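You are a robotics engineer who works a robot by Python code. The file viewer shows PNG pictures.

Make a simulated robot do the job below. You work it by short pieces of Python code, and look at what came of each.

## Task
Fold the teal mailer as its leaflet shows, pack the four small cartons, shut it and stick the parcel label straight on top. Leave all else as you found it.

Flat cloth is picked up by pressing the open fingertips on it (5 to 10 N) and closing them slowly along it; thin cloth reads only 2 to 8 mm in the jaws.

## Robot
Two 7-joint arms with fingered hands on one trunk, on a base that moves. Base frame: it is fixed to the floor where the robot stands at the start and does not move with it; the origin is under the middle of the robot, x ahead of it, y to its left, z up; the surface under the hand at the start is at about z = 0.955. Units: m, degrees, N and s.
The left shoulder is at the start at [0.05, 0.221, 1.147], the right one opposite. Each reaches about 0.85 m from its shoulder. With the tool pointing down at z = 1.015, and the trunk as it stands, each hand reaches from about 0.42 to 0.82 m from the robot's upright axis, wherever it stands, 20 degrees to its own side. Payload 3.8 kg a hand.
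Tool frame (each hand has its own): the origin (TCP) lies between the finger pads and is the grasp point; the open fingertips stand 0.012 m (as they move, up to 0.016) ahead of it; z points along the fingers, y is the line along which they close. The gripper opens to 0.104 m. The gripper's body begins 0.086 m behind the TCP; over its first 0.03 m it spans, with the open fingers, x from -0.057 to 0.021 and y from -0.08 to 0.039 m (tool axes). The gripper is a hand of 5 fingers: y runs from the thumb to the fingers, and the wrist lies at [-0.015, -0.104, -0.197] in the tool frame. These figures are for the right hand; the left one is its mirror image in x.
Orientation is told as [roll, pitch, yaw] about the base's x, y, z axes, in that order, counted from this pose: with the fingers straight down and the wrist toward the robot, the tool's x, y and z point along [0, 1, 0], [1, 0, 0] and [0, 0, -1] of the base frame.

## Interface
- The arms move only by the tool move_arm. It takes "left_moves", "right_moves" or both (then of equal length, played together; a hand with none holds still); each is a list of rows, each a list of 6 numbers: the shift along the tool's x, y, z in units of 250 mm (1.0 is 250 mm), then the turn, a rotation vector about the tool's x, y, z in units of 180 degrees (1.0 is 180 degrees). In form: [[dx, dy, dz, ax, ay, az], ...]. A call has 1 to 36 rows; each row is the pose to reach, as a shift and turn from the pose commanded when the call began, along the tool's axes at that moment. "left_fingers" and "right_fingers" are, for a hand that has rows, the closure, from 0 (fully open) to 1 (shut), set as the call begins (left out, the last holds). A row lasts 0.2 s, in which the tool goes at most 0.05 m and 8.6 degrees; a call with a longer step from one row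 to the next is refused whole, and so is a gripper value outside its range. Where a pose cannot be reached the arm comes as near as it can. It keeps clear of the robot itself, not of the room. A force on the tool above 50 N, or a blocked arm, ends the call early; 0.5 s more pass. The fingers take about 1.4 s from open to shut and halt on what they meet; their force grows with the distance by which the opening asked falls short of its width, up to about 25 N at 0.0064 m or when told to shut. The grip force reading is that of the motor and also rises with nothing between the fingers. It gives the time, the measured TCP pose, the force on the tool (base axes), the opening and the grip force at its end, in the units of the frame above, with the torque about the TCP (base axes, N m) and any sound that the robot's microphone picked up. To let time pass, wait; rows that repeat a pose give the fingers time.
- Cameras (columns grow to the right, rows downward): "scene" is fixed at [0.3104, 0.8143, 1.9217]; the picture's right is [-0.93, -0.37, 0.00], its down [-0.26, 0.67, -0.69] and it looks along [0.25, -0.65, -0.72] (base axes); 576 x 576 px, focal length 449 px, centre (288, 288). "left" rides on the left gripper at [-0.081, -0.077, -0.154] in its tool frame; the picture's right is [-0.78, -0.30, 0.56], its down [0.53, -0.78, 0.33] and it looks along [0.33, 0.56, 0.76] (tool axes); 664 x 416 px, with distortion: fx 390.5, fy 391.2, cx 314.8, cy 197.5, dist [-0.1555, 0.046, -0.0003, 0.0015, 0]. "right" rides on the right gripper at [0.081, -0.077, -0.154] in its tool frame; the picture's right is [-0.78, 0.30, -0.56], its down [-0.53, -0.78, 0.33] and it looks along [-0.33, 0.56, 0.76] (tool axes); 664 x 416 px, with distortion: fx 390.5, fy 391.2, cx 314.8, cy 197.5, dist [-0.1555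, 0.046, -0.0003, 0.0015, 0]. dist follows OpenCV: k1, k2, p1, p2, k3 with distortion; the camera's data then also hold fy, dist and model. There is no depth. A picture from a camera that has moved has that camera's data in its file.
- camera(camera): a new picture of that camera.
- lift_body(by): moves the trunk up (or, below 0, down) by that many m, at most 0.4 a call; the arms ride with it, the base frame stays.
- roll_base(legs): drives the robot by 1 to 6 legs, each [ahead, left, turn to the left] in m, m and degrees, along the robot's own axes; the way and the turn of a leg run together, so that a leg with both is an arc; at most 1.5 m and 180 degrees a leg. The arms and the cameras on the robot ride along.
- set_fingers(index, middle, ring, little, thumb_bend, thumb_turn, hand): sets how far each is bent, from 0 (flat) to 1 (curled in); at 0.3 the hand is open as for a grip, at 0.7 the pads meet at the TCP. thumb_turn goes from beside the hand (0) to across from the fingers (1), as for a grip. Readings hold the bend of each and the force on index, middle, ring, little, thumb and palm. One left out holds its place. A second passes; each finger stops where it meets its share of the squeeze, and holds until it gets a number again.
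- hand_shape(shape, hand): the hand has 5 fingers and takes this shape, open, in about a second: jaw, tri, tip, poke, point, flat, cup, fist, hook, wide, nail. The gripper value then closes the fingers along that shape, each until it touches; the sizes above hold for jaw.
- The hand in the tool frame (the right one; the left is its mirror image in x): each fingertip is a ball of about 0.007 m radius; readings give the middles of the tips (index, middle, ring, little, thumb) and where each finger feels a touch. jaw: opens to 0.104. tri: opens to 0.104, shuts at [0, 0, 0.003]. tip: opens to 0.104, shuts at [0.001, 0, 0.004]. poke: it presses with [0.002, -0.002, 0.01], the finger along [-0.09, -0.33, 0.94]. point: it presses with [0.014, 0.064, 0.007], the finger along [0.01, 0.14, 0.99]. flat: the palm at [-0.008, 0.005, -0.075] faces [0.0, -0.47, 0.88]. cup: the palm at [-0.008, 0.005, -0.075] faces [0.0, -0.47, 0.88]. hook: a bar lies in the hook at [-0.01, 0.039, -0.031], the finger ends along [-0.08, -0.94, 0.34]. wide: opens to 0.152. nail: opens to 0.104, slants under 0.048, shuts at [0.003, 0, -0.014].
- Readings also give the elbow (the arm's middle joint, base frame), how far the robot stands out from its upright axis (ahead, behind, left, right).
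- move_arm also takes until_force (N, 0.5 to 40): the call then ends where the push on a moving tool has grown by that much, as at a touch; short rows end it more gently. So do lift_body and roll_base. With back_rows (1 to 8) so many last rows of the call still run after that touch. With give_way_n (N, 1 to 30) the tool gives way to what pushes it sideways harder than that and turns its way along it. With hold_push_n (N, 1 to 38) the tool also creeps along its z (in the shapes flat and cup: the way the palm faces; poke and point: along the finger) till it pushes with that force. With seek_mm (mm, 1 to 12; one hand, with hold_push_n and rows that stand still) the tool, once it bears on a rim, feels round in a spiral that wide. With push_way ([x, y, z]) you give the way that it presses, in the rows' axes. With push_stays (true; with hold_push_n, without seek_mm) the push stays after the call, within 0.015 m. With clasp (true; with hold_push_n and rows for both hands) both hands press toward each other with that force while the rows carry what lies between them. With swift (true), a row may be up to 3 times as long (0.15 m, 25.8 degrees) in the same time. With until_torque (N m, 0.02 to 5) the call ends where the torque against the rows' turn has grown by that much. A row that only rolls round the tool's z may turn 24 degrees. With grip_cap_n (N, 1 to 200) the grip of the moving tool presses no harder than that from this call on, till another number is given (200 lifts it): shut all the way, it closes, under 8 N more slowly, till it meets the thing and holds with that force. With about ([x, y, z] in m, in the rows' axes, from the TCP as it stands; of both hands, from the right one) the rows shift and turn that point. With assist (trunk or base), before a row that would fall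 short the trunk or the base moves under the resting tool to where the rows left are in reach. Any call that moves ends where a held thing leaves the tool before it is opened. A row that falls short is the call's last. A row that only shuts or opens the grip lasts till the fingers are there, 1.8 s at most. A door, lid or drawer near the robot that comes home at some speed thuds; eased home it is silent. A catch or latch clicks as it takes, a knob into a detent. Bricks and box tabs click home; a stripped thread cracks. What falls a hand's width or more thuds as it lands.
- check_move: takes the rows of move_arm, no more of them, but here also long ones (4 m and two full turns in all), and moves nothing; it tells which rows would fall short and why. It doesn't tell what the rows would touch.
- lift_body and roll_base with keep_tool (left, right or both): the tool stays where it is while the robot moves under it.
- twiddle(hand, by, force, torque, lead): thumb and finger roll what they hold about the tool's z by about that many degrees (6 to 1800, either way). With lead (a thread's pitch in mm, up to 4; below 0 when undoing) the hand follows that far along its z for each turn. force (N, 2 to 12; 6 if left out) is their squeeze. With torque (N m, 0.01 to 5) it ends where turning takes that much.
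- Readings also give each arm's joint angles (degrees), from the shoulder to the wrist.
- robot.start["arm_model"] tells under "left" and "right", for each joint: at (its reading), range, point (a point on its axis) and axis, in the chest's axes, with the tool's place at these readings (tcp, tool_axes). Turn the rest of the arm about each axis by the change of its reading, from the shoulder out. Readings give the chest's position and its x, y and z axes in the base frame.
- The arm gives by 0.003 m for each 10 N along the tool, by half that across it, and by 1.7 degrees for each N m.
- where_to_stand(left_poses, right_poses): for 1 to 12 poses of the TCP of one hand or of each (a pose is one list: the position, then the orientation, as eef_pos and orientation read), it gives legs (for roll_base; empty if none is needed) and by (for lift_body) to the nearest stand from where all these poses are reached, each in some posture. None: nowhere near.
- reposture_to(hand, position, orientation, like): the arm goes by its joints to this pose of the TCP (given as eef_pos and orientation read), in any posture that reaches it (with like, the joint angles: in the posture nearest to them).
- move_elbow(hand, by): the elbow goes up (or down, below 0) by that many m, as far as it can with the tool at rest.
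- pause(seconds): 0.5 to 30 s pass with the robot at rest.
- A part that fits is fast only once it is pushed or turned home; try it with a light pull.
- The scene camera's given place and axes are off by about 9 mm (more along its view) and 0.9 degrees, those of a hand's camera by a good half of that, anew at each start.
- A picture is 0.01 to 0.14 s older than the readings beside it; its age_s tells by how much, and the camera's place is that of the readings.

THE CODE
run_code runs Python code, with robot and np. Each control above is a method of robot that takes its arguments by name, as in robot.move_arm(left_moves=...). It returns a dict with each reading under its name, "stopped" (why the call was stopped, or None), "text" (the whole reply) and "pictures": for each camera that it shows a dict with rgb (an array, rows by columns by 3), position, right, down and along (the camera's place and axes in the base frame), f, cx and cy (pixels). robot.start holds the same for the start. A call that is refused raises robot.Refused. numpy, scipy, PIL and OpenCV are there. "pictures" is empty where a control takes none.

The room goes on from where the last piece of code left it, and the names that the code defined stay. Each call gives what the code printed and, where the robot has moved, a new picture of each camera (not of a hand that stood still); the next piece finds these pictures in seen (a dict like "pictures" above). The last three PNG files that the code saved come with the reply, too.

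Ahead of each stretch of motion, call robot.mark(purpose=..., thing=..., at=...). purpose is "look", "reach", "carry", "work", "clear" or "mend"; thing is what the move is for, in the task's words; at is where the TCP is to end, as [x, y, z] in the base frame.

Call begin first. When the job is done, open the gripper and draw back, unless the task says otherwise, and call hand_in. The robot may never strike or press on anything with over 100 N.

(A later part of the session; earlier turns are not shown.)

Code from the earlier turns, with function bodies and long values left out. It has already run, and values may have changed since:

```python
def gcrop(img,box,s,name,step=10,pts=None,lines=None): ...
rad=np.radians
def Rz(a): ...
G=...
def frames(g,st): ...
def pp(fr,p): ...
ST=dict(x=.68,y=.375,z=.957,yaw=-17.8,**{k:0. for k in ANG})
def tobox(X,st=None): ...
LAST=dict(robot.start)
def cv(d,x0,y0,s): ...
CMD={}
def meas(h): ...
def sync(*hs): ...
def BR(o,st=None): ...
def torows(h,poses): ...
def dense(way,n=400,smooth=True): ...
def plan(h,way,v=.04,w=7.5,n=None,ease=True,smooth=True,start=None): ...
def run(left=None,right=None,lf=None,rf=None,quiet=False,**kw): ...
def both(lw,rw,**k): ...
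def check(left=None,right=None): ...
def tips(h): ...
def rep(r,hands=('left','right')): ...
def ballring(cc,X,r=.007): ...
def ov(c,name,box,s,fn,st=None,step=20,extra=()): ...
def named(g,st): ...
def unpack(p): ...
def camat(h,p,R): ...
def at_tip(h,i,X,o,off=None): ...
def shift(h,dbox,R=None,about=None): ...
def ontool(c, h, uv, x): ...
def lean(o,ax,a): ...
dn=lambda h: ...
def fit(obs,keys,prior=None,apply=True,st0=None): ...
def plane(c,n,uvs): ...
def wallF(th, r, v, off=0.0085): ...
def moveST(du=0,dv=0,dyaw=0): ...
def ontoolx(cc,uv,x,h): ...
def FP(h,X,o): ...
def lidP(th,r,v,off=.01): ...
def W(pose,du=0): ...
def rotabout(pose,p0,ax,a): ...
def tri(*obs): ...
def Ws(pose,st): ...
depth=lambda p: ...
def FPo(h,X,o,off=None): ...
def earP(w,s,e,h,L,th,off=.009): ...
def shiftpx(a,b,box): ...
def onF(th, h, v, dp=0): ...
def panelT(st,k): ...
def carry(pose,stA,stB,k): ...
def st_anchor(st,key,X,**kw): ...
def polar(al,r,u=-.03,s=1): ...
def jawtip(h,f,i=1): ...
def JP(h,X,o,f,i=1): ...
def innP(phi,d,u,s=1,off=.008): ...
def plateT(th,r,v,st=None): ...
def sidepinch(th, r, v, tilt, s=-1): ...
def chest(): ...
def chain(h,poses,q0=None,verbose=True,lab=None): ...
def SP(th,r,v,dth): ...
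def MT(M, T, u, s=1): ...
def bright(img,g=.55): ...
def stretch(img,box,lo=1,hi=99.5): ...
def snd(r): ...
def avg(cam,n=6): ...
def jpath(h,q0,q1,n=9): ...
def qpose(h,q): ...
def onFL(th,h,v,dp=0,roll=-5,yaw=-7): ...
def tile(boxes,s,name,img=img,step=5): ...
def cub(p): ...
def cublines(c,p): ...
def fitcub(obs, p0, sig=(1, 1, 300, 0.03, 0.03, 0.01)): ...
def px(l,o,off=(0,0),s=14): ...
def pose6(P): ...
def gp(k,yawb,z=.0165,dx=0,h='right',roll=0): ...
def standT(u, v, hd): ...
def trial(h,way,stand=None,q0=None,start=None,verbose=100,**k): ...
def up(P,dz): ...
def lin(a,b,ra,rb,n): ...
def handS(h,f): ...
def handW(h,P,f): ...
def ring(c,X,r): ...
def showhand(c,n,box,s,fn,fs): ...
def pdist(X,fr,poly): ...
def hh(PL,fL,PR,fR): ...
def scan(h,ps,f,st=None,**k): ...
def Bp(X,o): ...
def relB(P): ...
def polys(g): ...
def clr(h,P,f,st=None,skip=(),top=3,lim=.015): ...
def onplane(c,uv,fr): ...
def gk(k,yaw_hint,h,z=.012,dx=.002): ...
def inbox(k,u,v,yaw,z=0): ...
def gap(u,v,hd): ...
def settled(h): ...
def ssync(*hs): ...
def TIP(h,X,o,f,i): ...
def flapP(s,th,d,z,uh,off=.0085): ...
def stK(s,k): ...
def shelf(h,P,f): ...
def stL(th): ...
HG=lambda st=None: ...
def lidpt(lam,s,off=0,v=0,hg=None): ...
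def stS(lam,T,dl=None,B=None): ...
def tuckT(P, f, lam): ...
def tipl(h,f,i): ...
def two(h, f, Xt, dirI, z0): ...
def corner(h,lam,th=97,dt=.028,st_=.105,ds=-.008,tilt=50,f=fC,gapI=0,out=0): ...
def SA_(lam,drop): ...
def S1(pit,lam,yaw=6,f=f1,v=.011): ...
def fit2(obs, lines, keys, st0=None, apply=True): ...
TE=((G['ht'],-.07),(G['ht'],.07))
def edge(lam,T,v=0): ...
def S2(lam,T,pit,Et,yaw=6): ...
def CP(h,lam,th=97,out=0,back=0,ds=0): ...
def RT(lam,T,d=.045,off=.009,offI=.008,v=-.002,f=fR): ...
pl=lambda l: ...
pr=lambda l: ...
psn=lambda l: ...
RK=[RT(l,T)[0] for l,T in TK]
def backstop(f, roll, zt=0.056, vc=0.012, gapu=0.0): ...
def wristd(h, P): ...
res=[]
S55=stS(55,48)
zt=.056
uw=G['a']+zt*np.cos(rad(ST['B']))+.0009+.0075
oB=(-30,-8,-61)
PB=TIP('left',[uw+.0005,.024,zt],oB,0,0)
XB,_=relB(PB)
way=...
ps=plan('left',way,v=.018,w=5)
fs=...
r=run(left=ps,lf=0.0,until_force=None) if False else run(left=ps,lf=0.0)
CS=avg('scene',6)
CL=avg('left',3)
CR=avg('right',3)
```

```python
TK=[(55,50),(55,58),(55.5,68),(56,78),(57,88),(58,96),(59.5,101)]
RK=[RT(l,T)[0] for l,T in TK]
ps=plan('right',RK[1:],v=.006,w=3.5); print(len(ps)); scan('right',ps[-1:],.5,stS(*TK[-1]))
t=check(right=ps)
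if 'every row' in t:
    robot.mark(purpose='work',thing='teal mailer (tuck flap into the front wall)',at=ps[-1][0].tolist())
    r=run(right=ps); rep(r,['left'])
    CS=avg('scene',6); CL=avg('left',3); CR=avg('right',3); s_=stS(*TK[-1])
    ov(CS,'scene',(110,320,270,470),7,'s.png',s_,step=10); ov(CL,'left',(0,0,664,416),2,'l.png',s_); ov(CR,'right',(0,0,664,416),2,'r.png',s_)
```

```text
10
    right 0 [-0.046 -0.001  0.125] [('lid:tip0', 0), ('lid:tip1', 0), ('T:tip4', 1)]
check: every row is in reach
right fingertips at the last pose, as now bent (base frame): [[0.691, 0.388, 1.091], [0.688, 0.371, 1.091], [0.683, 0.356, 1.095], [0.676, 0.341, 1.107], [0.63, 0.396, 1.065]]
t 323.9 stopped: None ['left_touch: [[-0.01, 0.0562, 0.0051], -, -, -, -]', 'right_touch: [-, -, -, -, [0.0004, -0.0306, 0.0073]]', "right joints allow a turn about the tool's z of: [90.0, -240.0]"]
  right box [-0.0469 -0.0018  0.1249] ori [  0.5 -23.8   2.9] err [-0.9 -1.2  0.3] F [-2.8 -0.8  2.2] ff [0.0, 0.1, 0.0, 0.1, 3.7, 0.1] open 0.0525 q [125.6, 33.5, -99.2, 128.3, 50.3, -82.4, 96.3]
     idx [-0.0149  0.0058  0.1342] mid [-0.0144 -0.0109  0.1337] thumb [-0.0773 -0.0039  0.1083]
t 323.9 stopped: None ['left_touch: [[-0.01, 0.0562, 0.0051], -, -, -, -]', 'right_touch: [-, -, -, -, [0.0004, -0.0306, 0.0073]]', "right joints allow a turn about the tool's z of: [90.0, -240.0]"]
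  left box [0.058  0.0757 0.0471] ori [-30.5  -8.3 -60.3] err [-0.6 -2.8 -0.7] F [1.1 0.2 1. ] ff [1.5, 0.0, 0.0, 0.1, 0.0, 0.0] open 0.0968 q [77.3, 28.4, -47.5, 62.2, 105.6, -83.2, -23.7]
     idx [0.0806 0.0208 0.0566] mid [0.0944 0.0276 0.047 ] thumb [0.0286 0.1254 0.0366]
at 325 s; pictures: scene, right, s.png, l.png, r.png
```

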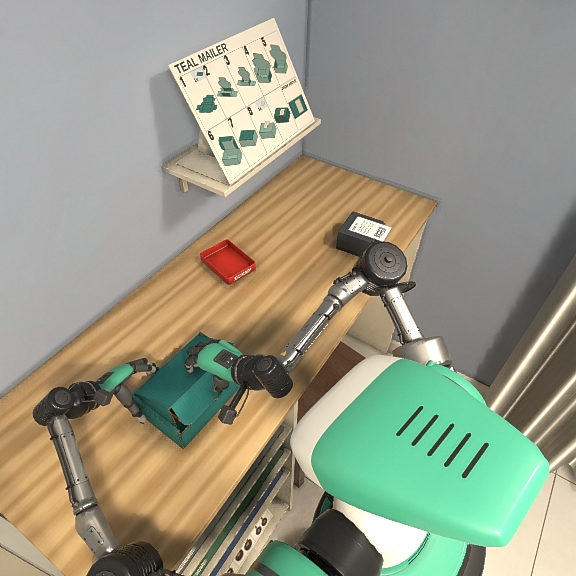

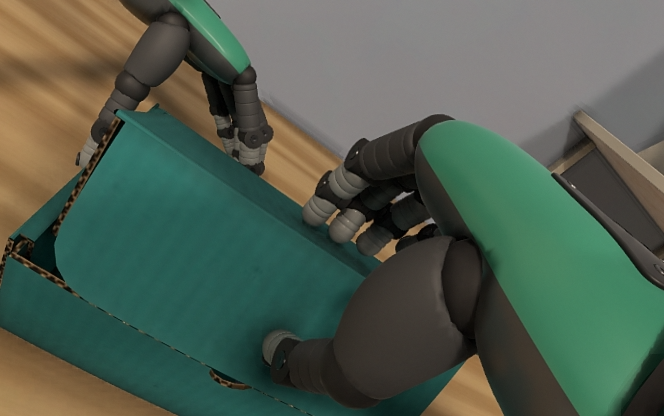

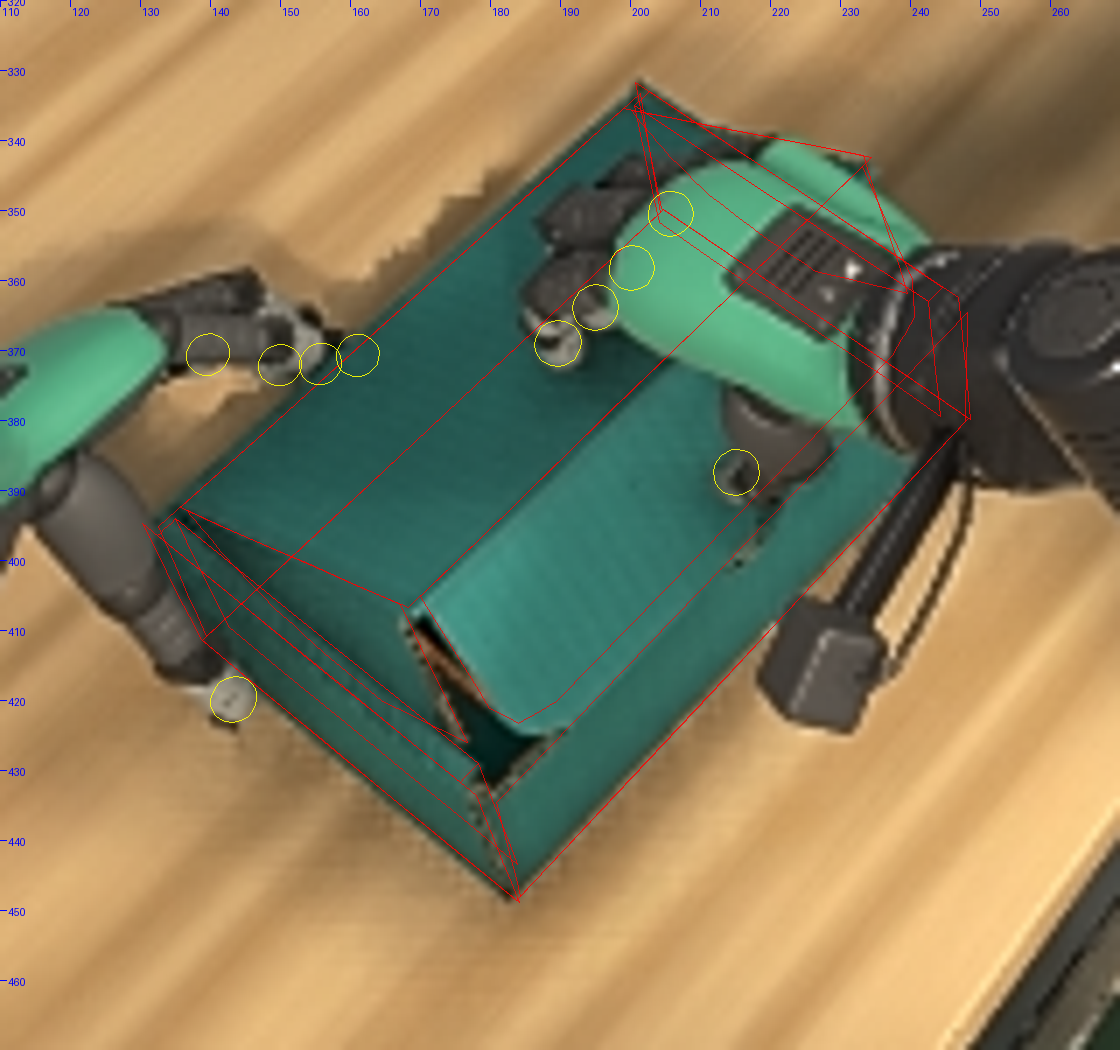

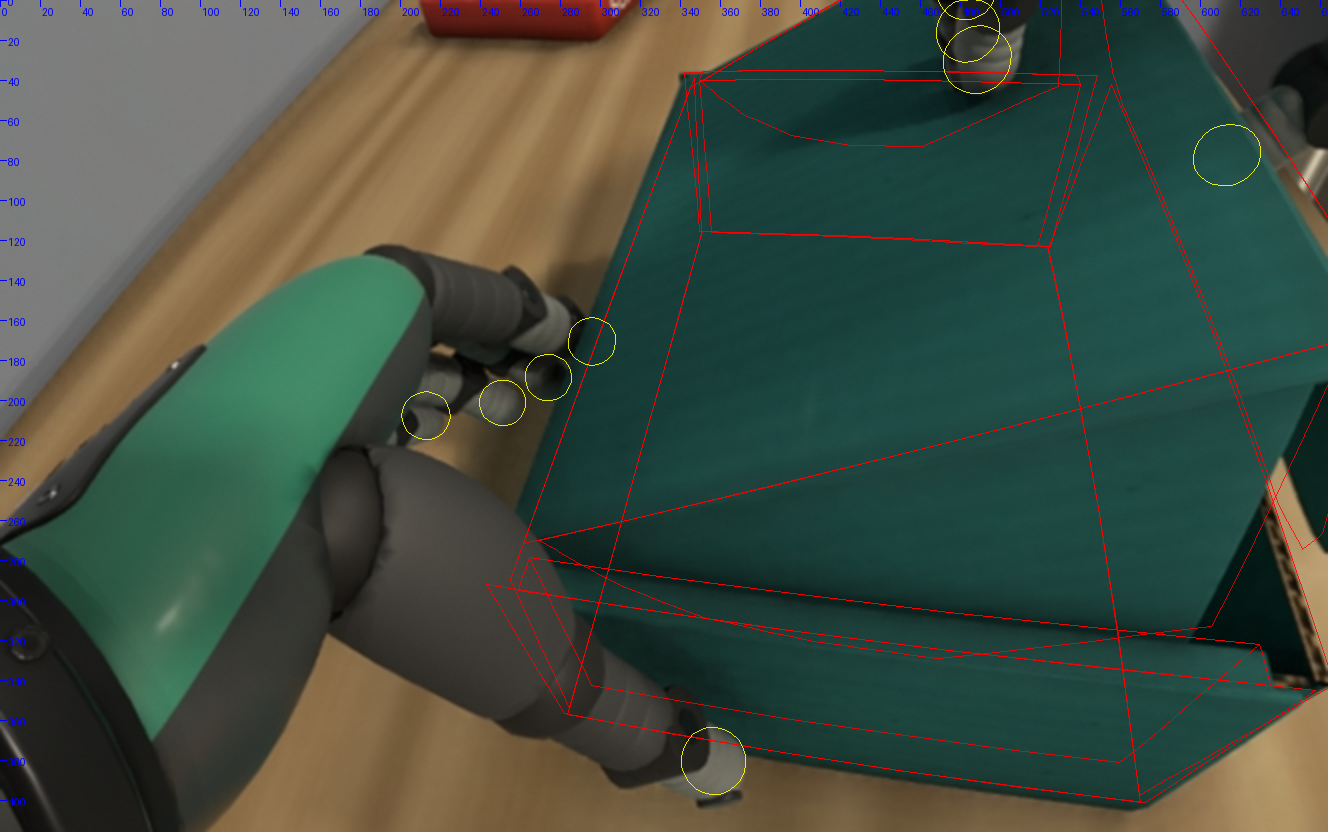

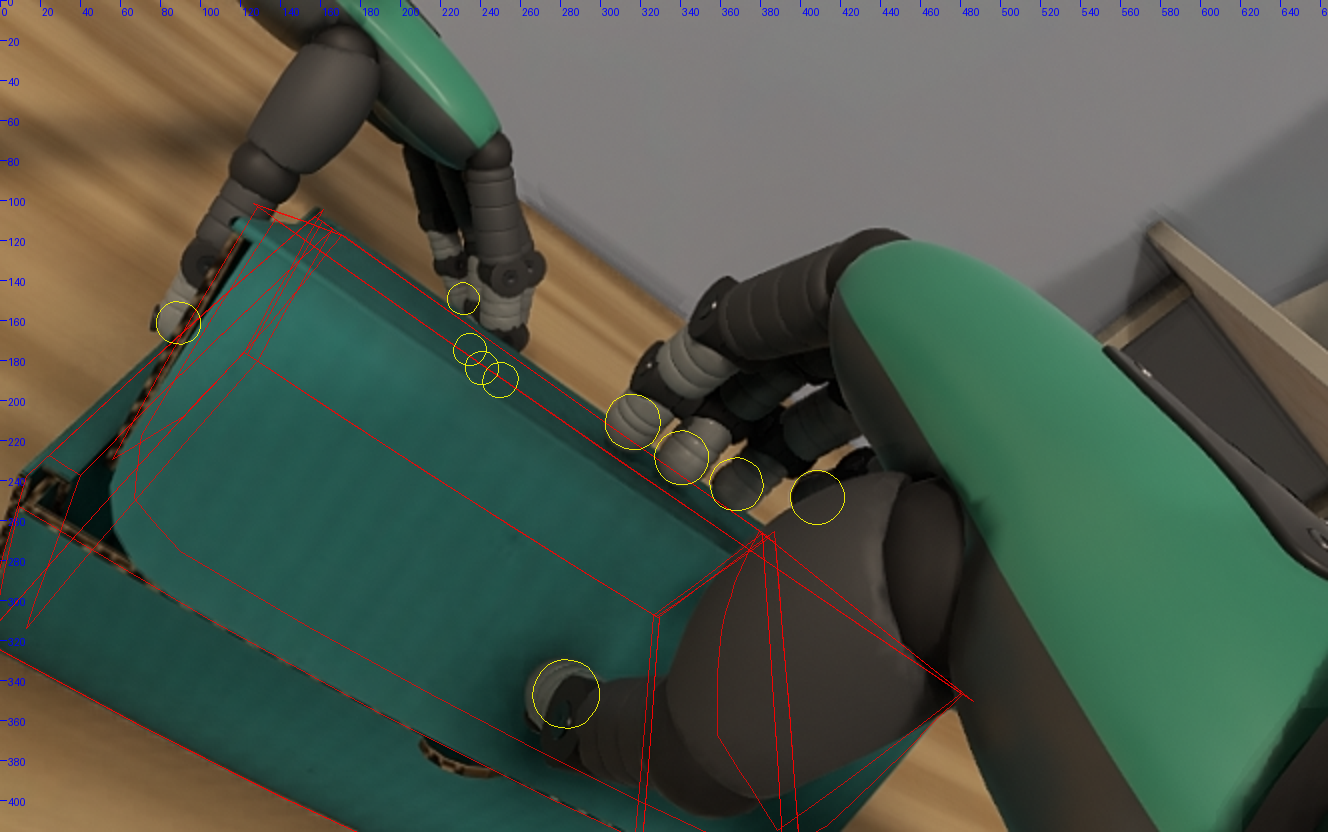

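```python
CR=avg('right',6); CL=avg('left',6); CS=avg('scene',10)
gcrop(bright(CR['rgb']),(0,90,320,416),4,'r.png',step=10)
gcrop(bright(CL['rgb']),(500,0,664,416),3,'l.png',step=10)
gcrop(bright(CS['rgb']),(160,380,240,455),14,'s.png',step=10)
```

```text
at 328 s; pictures: r.png, l.png, s.png
```

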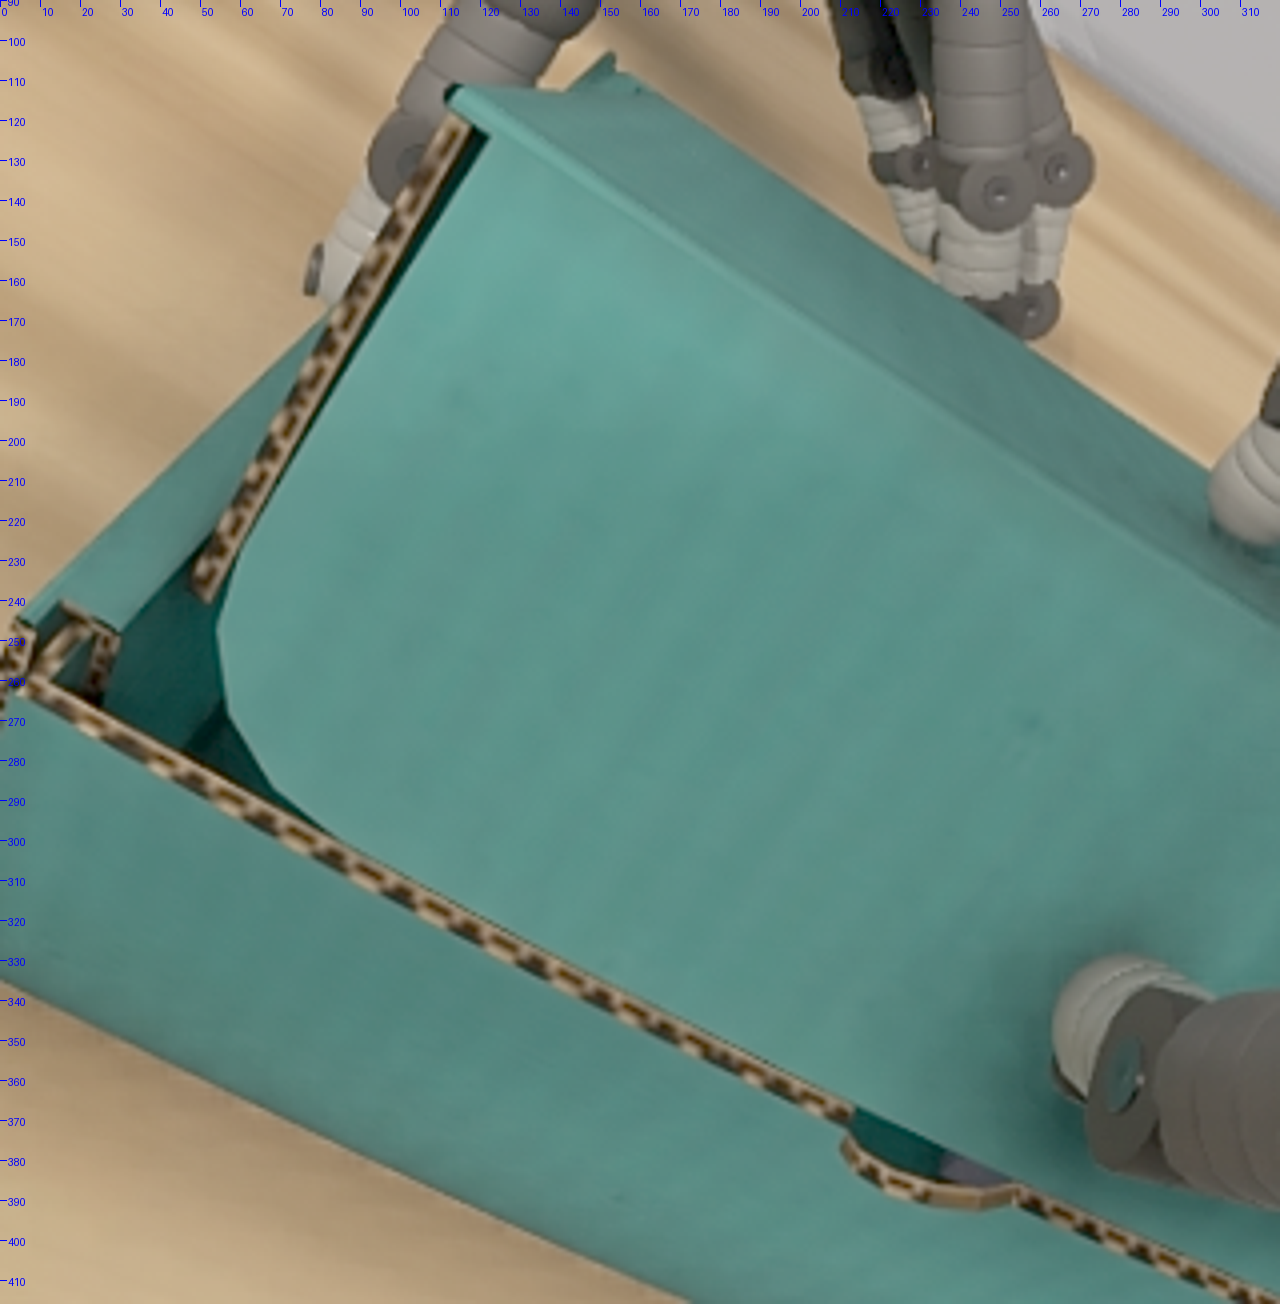

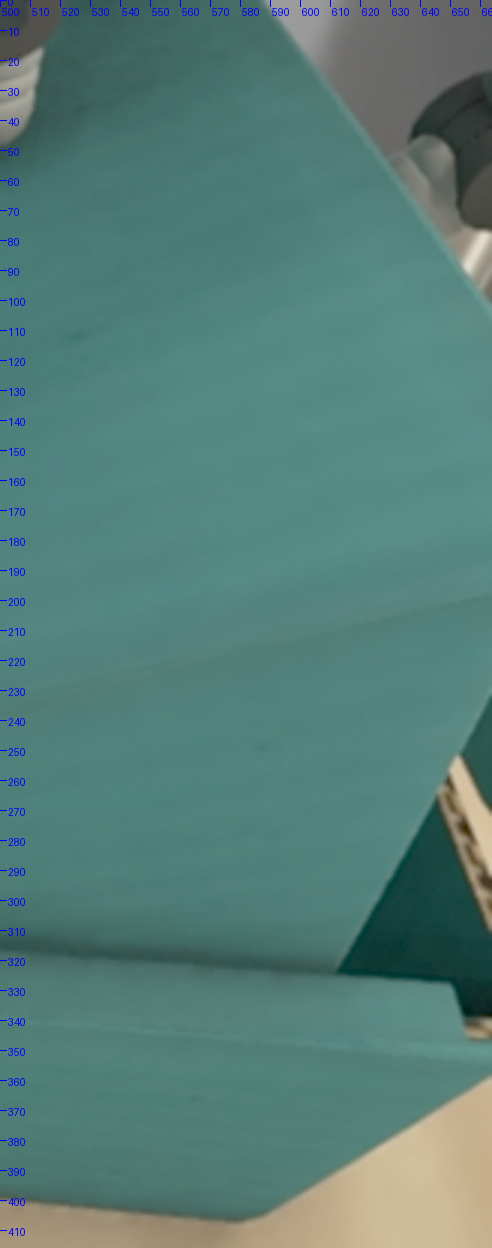

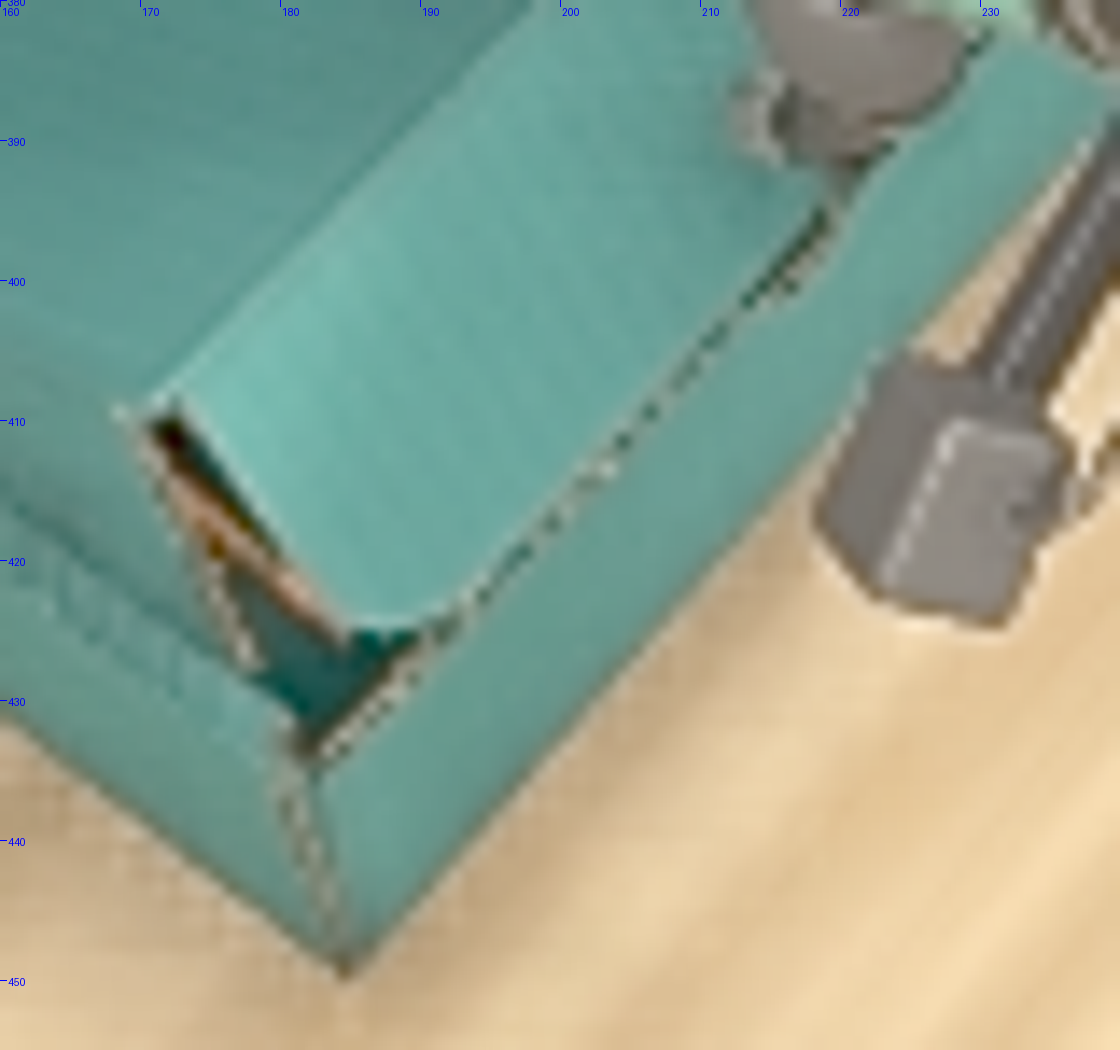

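```python
pr=lambda l:px(l,(0,90),s=4); pl=lambda l:px(l,(500,0),s=3); psn=lambda l:px(l,(160,380),s=14)
obs=[('right',CR,dict(zip(['lid1L','topFL','topBL','nL','nR'],pr([(455,95),(22,687),(610,55),(850,1113),(1018,1193)])))),
     ('scene',CS,dict(zip(['baseFL','topFL','lid1L'],psn([(345,972),(310,768),(120,412)])))),
     ('left',CL,dict(zip(['baseFL'],pl([(255,1218)]))))]
lines=[('right',CR,'T',TE,pr([(858,1108),(1010,1183)])),('left',CL,'lid',((G['ll'],-.09),(G['ll'],.09)),pl([(272,15),(488,308)])),
       ('right',CR,'F',((0,-.1),(0,.1)),pr([(5,982),(680,1297)])),('right',CR,'T',((0,.095),(.05,.095)),pr([(488,137),(240,552)]))]
st=fit2(obs,lines,['x','y','yaw','F','B','lid','T'],st0=stS(61,97),apply=False)
print(tobox(np.array([st['x'],st['y'],st['z']]))*1000, st['yaw']-ST['yaw'],'lam',st['lid']+st['B']-90)
F=frames(G,st); print('tuck edge',tobox(pp(F['T'],(.069,0))),'wall top',tobox(pp(F['F'],(G['hf'],0))),'hinge',tobox(F['lid'][0]),'crease',tobox(F['T'][0]))
print(clr('right',meas('right'),.5,st))
r=robot.camera(camera='right'); print(r['text'][:1500])
```

```text
fit rms 0.73 {'x': '0.7060+-0.0008', 'y': '0.3811+-0.0004', 'yaw': '-13.0+-0.3', 'F': '85.6+-0.6', 'B': '90.3+-0.7', 'lid': '61.2+-0.8', 'T': '91.3+-1.5'}
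[-0.2085541   3.17191928  0.        ] 2.3082089374877572 lam 61.527523429844535
tuck edge [-0.08395201 -0.00020358  0.08201225] wall top [-7.99637921e-02 -4.28272561e-05  7.41126002e-02] hinge [0.07353461 0.00614433 0.07500611] crease [-0.05248149  0.00106492  0.14340441]
[('T:tip4', -2), ('lid:tip1', 2), ('lid:tip0', 2)]
taken
at 328 s; pictures: none, as the robot has not moved
```

```python
gcrop(bright(CL['rgb']),(580,160,664,360),6,'l.png',step=10)
ov(CL,'left',(580,160,664,360),6,'l2.png',st,step=10)
ov(CR,'right',(0,90,320,416),4,'r.png',st,step=10)
```

```text
at 328 s; pictures: l.png, l2.png, r.png
```

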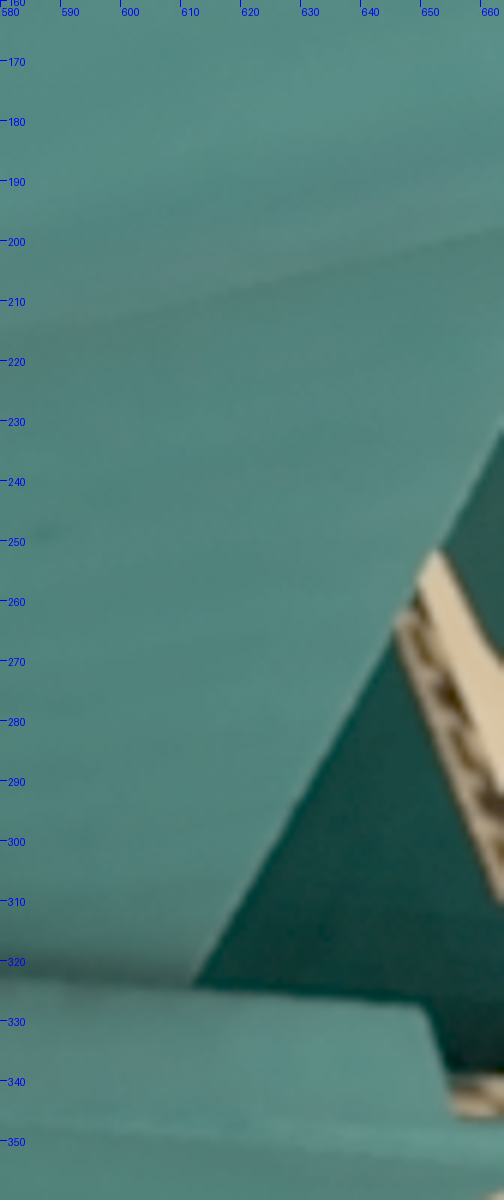

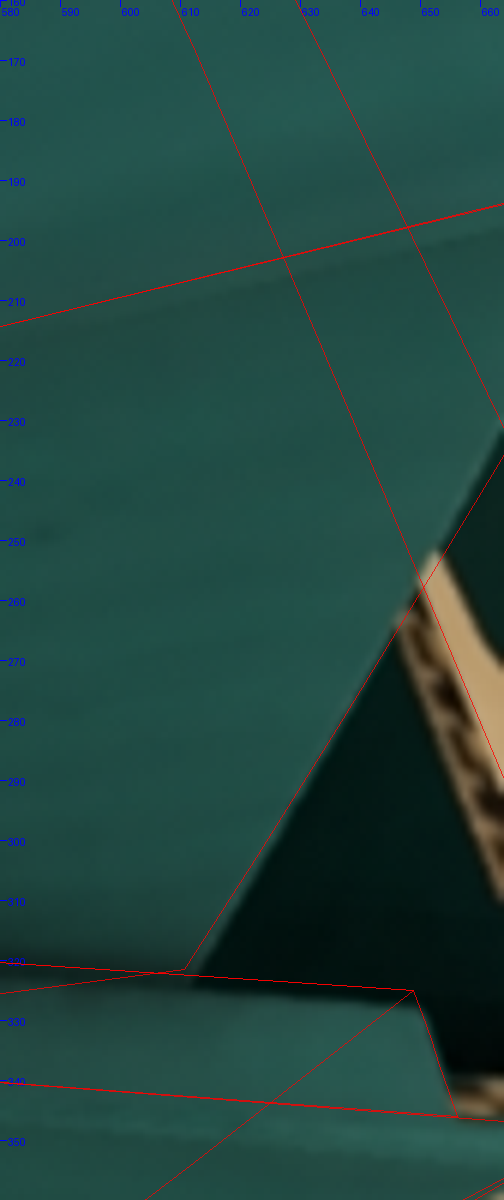

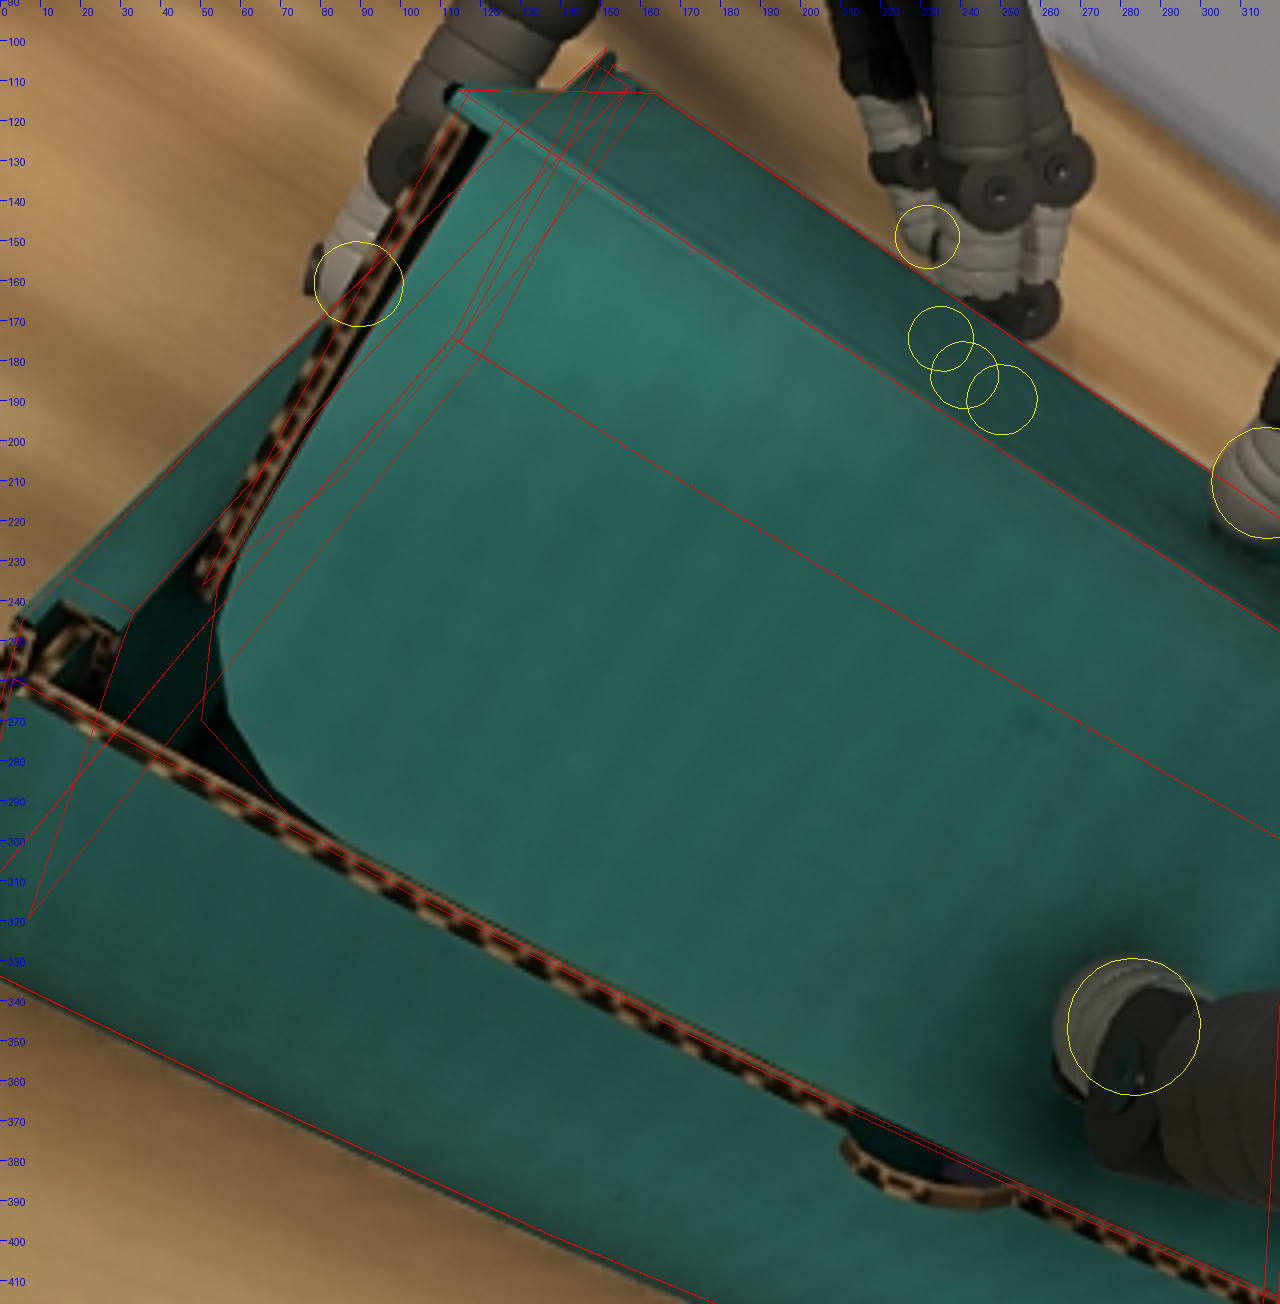

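```python
pl2=lambda l:px(l,(580,160),s=6)
lines2=lines+[('left',CL,'T',TE,pl2([(446,552),(480,620)])),('left',CL,'F',((G['hf'],-.1),(G['hf'],.1)),pl2([(410,610),(495,830)]))]
lines2=lines2+lines2[-2:]
st=fit2(obs,lines2,['x','y','yaw','F','B','lid','T'],st0=stS(61,97),apply=True)
print('lam',st['lid']+st['B']-90)
F=frames(G,st); print('tuck edge',tobox(pp(F['T'],(.069,0))),'wall top',tobox(pp(F['F'],(G['hf'],0))),'hinge',tobox(F['lid'][0]),'crease',tobox(F['T'][0]))
PS=settled('right'); print(relB(PS),relB(CMD['right']),relB(meas('right')))
print(clr('right',PS,.5,st),clr('left',settled('left'),0,st))
lam0=st['lid']+st['B']-90; T0=st['T']
th=tobox(PS[0]+PS[1]@np.array(LAST['right_fingertips'][4])); t=rad(lam0+T0); cr=lidpt(lam0,G['ll'])
d0=(th-cr)@np.array([-np.sin(t),0,np.cos(t)]); o0=(th-cr)@np.array([np.cos(t),0,np.sin(t)]); print('thumb',th,'d',d0,'off',o0)
for l,T in [(lam0,T0),(61,97),(61,101),(62,103),(64,102),(67,100),(70,98),(75,96),(80,95),(90,93)]:
    t=rad(l+T); X=lidpt(l,G['ll'])+d0*np.array([-np.sin(t),0,np.cos(t)])+o0*np.array([np.cos(t),0,np.sin(t)]); print(round(l,1),round(T,1),'edge',edge(l,T).round(4),'thumb',X.round(4))
```

```text
fit rms 0.86 {'x': '0.7050+-0.0008', 'y': '0.3808+-0.0003', 'yaw': '-13.6+-0.3', 'F': '86.2+-0.6', 'B': '90.2+-0.7', 'lid': '61.8+-0.8', 'T': '95.2+-0.7'}
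lam 62.01075367336804
tuck edge [-7.95424671e-02 -9.77019842e-20  7.87412975e-02] wall top [-7.90460226e-02  1.80745345e-18  7.41674199e-02] hinge [ 7.39132405e-02 -1.21008843e-17  7.50065827e-02] crease [-5.27775700e-02 -1.49326892e-17  1.42338784e-01]
(array([-0.04714741, -0.00167738,  0.12414615]), array([ 1.71441899e-02, -2.37918011e+01,  1.17851048e+00])) (array([-0.04507293, -0.00180966,  0.12458841]), array([  0.23280856, -24.2399445 ,   1.0911337 ])) (array([-0.04601574, -0.00300845,  0.1249181 ]), array([  0.5       , -23.8       ,   1.17994321]))
[('T:tip4', 1), ('lid:tip1', 2), ('lid:tip0', 2)] [('B:tip0', 4), ('oL:tip4', 5), ('oL:th', 6)]
thumb [-0.07761827 -0.00290348  0.1075343 ] d 0.041715018313130854 off 0.00939518155476517
62.0 95.2 edge [-0.0795  0.      0.0787] thumb [-0.0776  0.      0.1075]
61 97 edge [-0.0774  0.      0.0806] thumb [-0.0759  0.      0.1094]
61 101 edge [-0.0729  0.      0.0789] thumb [-0.0734  0.      0.1078]
62 103 edge [-0.0706  0.      0.0757] thumb [-0.0726  0.      0.1045]
64 102 edge [-0.0717  0.      0.071 ] thumb [-0.0742  0.      0.0997]
67 100 edge [-0.0737  0.      0.0638] thumb [-0.0767  0.      0.0925]
70 98 edge [-0.0753  0.      0.0566] thumb [-0.0788  0.      0.0852]
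75 96 edge [-0.0755  0.      0.044 ] thumb [-0.0805  0.      0.0724]
80 95 edge [-0.0734  0.      0.0312] thumb [-0.0804  0.      0.0592]
90 93 edge [-0.0659  0.      0.0061] thumb [-0.0768  0.      0.0329]
at 328 s; pictures: none, as the robot has not moved
```

```python
RT2=lambda l,T,offI=.009: RT(l,T,d=d0,off=o0,offI=offI,v=-.002)[0]
P0_=RT2(lam0,T0,.0095); dP=CMD['right'][0]-P0_[0]; print(relB(P0_),Rz(-ST['yaw'])@dP)
TK2=[(61.6,99.5),(62,103),(64.5,103),(67,101),(68.5,100)]
RK=[(lambda P:(P[0]+dP,P[1]))(RT2(l,T)) for l,T in TK2]
for (l,T),P in zip(TK2,RK): print(l,T,relB(P)[0].round(4),relB(P)[1].round(0),clr('right',(P[0]-dP,P[1]),.5,stS(l,T),top=4),'hh %.3f'%hh(CMD['left'],0,P,.5))
ps=plan('right',RK,v=.004,w=2.5); print(len(ps))
t=check(right=ps)
if 'every row' in t:
    robot.mark(purpose='work',thing='teal mailer (tuck flap into the front wall)',at=ps[-1][0].tolist())
    r=run(right=ps); rep(r,['left'])
    CS=avg('scene',6); CL=avg('left',3); CR=avg('right',3); s_=stS(*TK2[-1])
    ov(CS,'scene',(110,320,270,470),7,'s.png',s_,step=10); ov(CL,'left',(0,0,664,416),2,'l.png',s_); ov(CR,'right',(0,0,664,416),2,'r.png',s_)
```

```text
(array([-0.04756379, -0.00054328,  0.12356104]), array([  0.20081512, -23.83582501,   2.79160501])) [ 0.00249086 -0.00126638  0.00102737]
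61.6 99.5 [-0.0419 -0.0018  0.1235] [  0. -23.   3.] [('T:tip4', 1), ('lid:tip0', 1), ('lid:tip1', 1), ('lid:tip2', 5)] hh 0.098
62 103 [-0.0401 -0.0018  0.1215] [  0. -24.   3.] [('T:tip4', 1), ('lid:tip0', 1), ('lid:tip1', 1), ('lid:tip2', 5)] hh 0.096
64.5 103 [-0.0419 -0.0018  0.1164] [  0. -26.   3.] [('T:tip4', 1), ('lid:tip1', 1), ('lid:tip0', 1), ('lid:tip2', 5)] hh 0.097
67 101 [-0.0449 -0.0018  0.1117] [  1. -29.   3.] [('T:tip4', 1), ('lid:tip1', 1), ('lid:tip0', 1), ('lid:tip2', 4)] hh 0.100
68.5 100 [-0.0464 -0.0019  0.1087] [  1. -30.   3.] [('lid:tip1', 1), ('T:tip4', 1), ('lid:tip0', 1), ('lid:tip2', 4)] hh 0.101
7
check: every row is in reach
right fingertips at the last pose, as now bent (base frame): [[0.689, 0.39, 1.079], [0.686, 0.373, 1.079], [0.681, 0.357, 1.082], [0.674, 0.342, 1.093], [0.63, 0.395, 1.046]]
t 329.7 stopped: None ['left_touch: [[-0.0104, 0.0487, 0.0076], -, -, -, -]', 'right_touch: [-, -, -, -, [-0.0014, -0.0281, 0.0068]]', "right joints allow a turn about the tool's z of: [80.0, -60.0]"]
  right box [-0.0488 -0.0031  0.1093] ori [  1.1 -29.4   2.8] err [-2.4 -1.2  0.6] F [-2.3 -0.4  2.5] ff [0.2, 0.1, 0.1, 0.0, 2.9, 0.0] open 0.0512 q [123.7, 34.7, -103.2, 133.2, 39.2, -82.3, 101.5]
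     idx [-0.0178  0.0044  0.1218] mid [-0.0173 -0.0122  0.1211] thumb [-0.0758 -0.0039  0.0907]
t 329.7 stopped: None ['left_touch: [[-0.0104, 0.0487, 0.0076], -, -, -, -]', 'right_touch: [-, -, -, -, [-0.0014, -0.0281, 0.0068]]', "right joints allow a turn about the tool's z of: [80.0, -60.0]"]
  left box [0.064  0.0705 0.0472] ori [-30.6  -8.4 -61.8] err [ 2.2 -3.6 -0.6] F [ 3.9 -0.4  0.7] ff [3.6, 0.1, 0.0, 0.1, 0.0, 0.0] open 0.1013 q [77.2, 28.3, -47.5, 62.0, 105.6, -83.0, -23.8]
     idx [0.0819 0.0215 0.0538] mid [0.0991 0.0215 0.0471] thumb [0.036  0.121  0.0366]
at 330 s; pictures: scene, right, left, s.png, l.png, r.png
```

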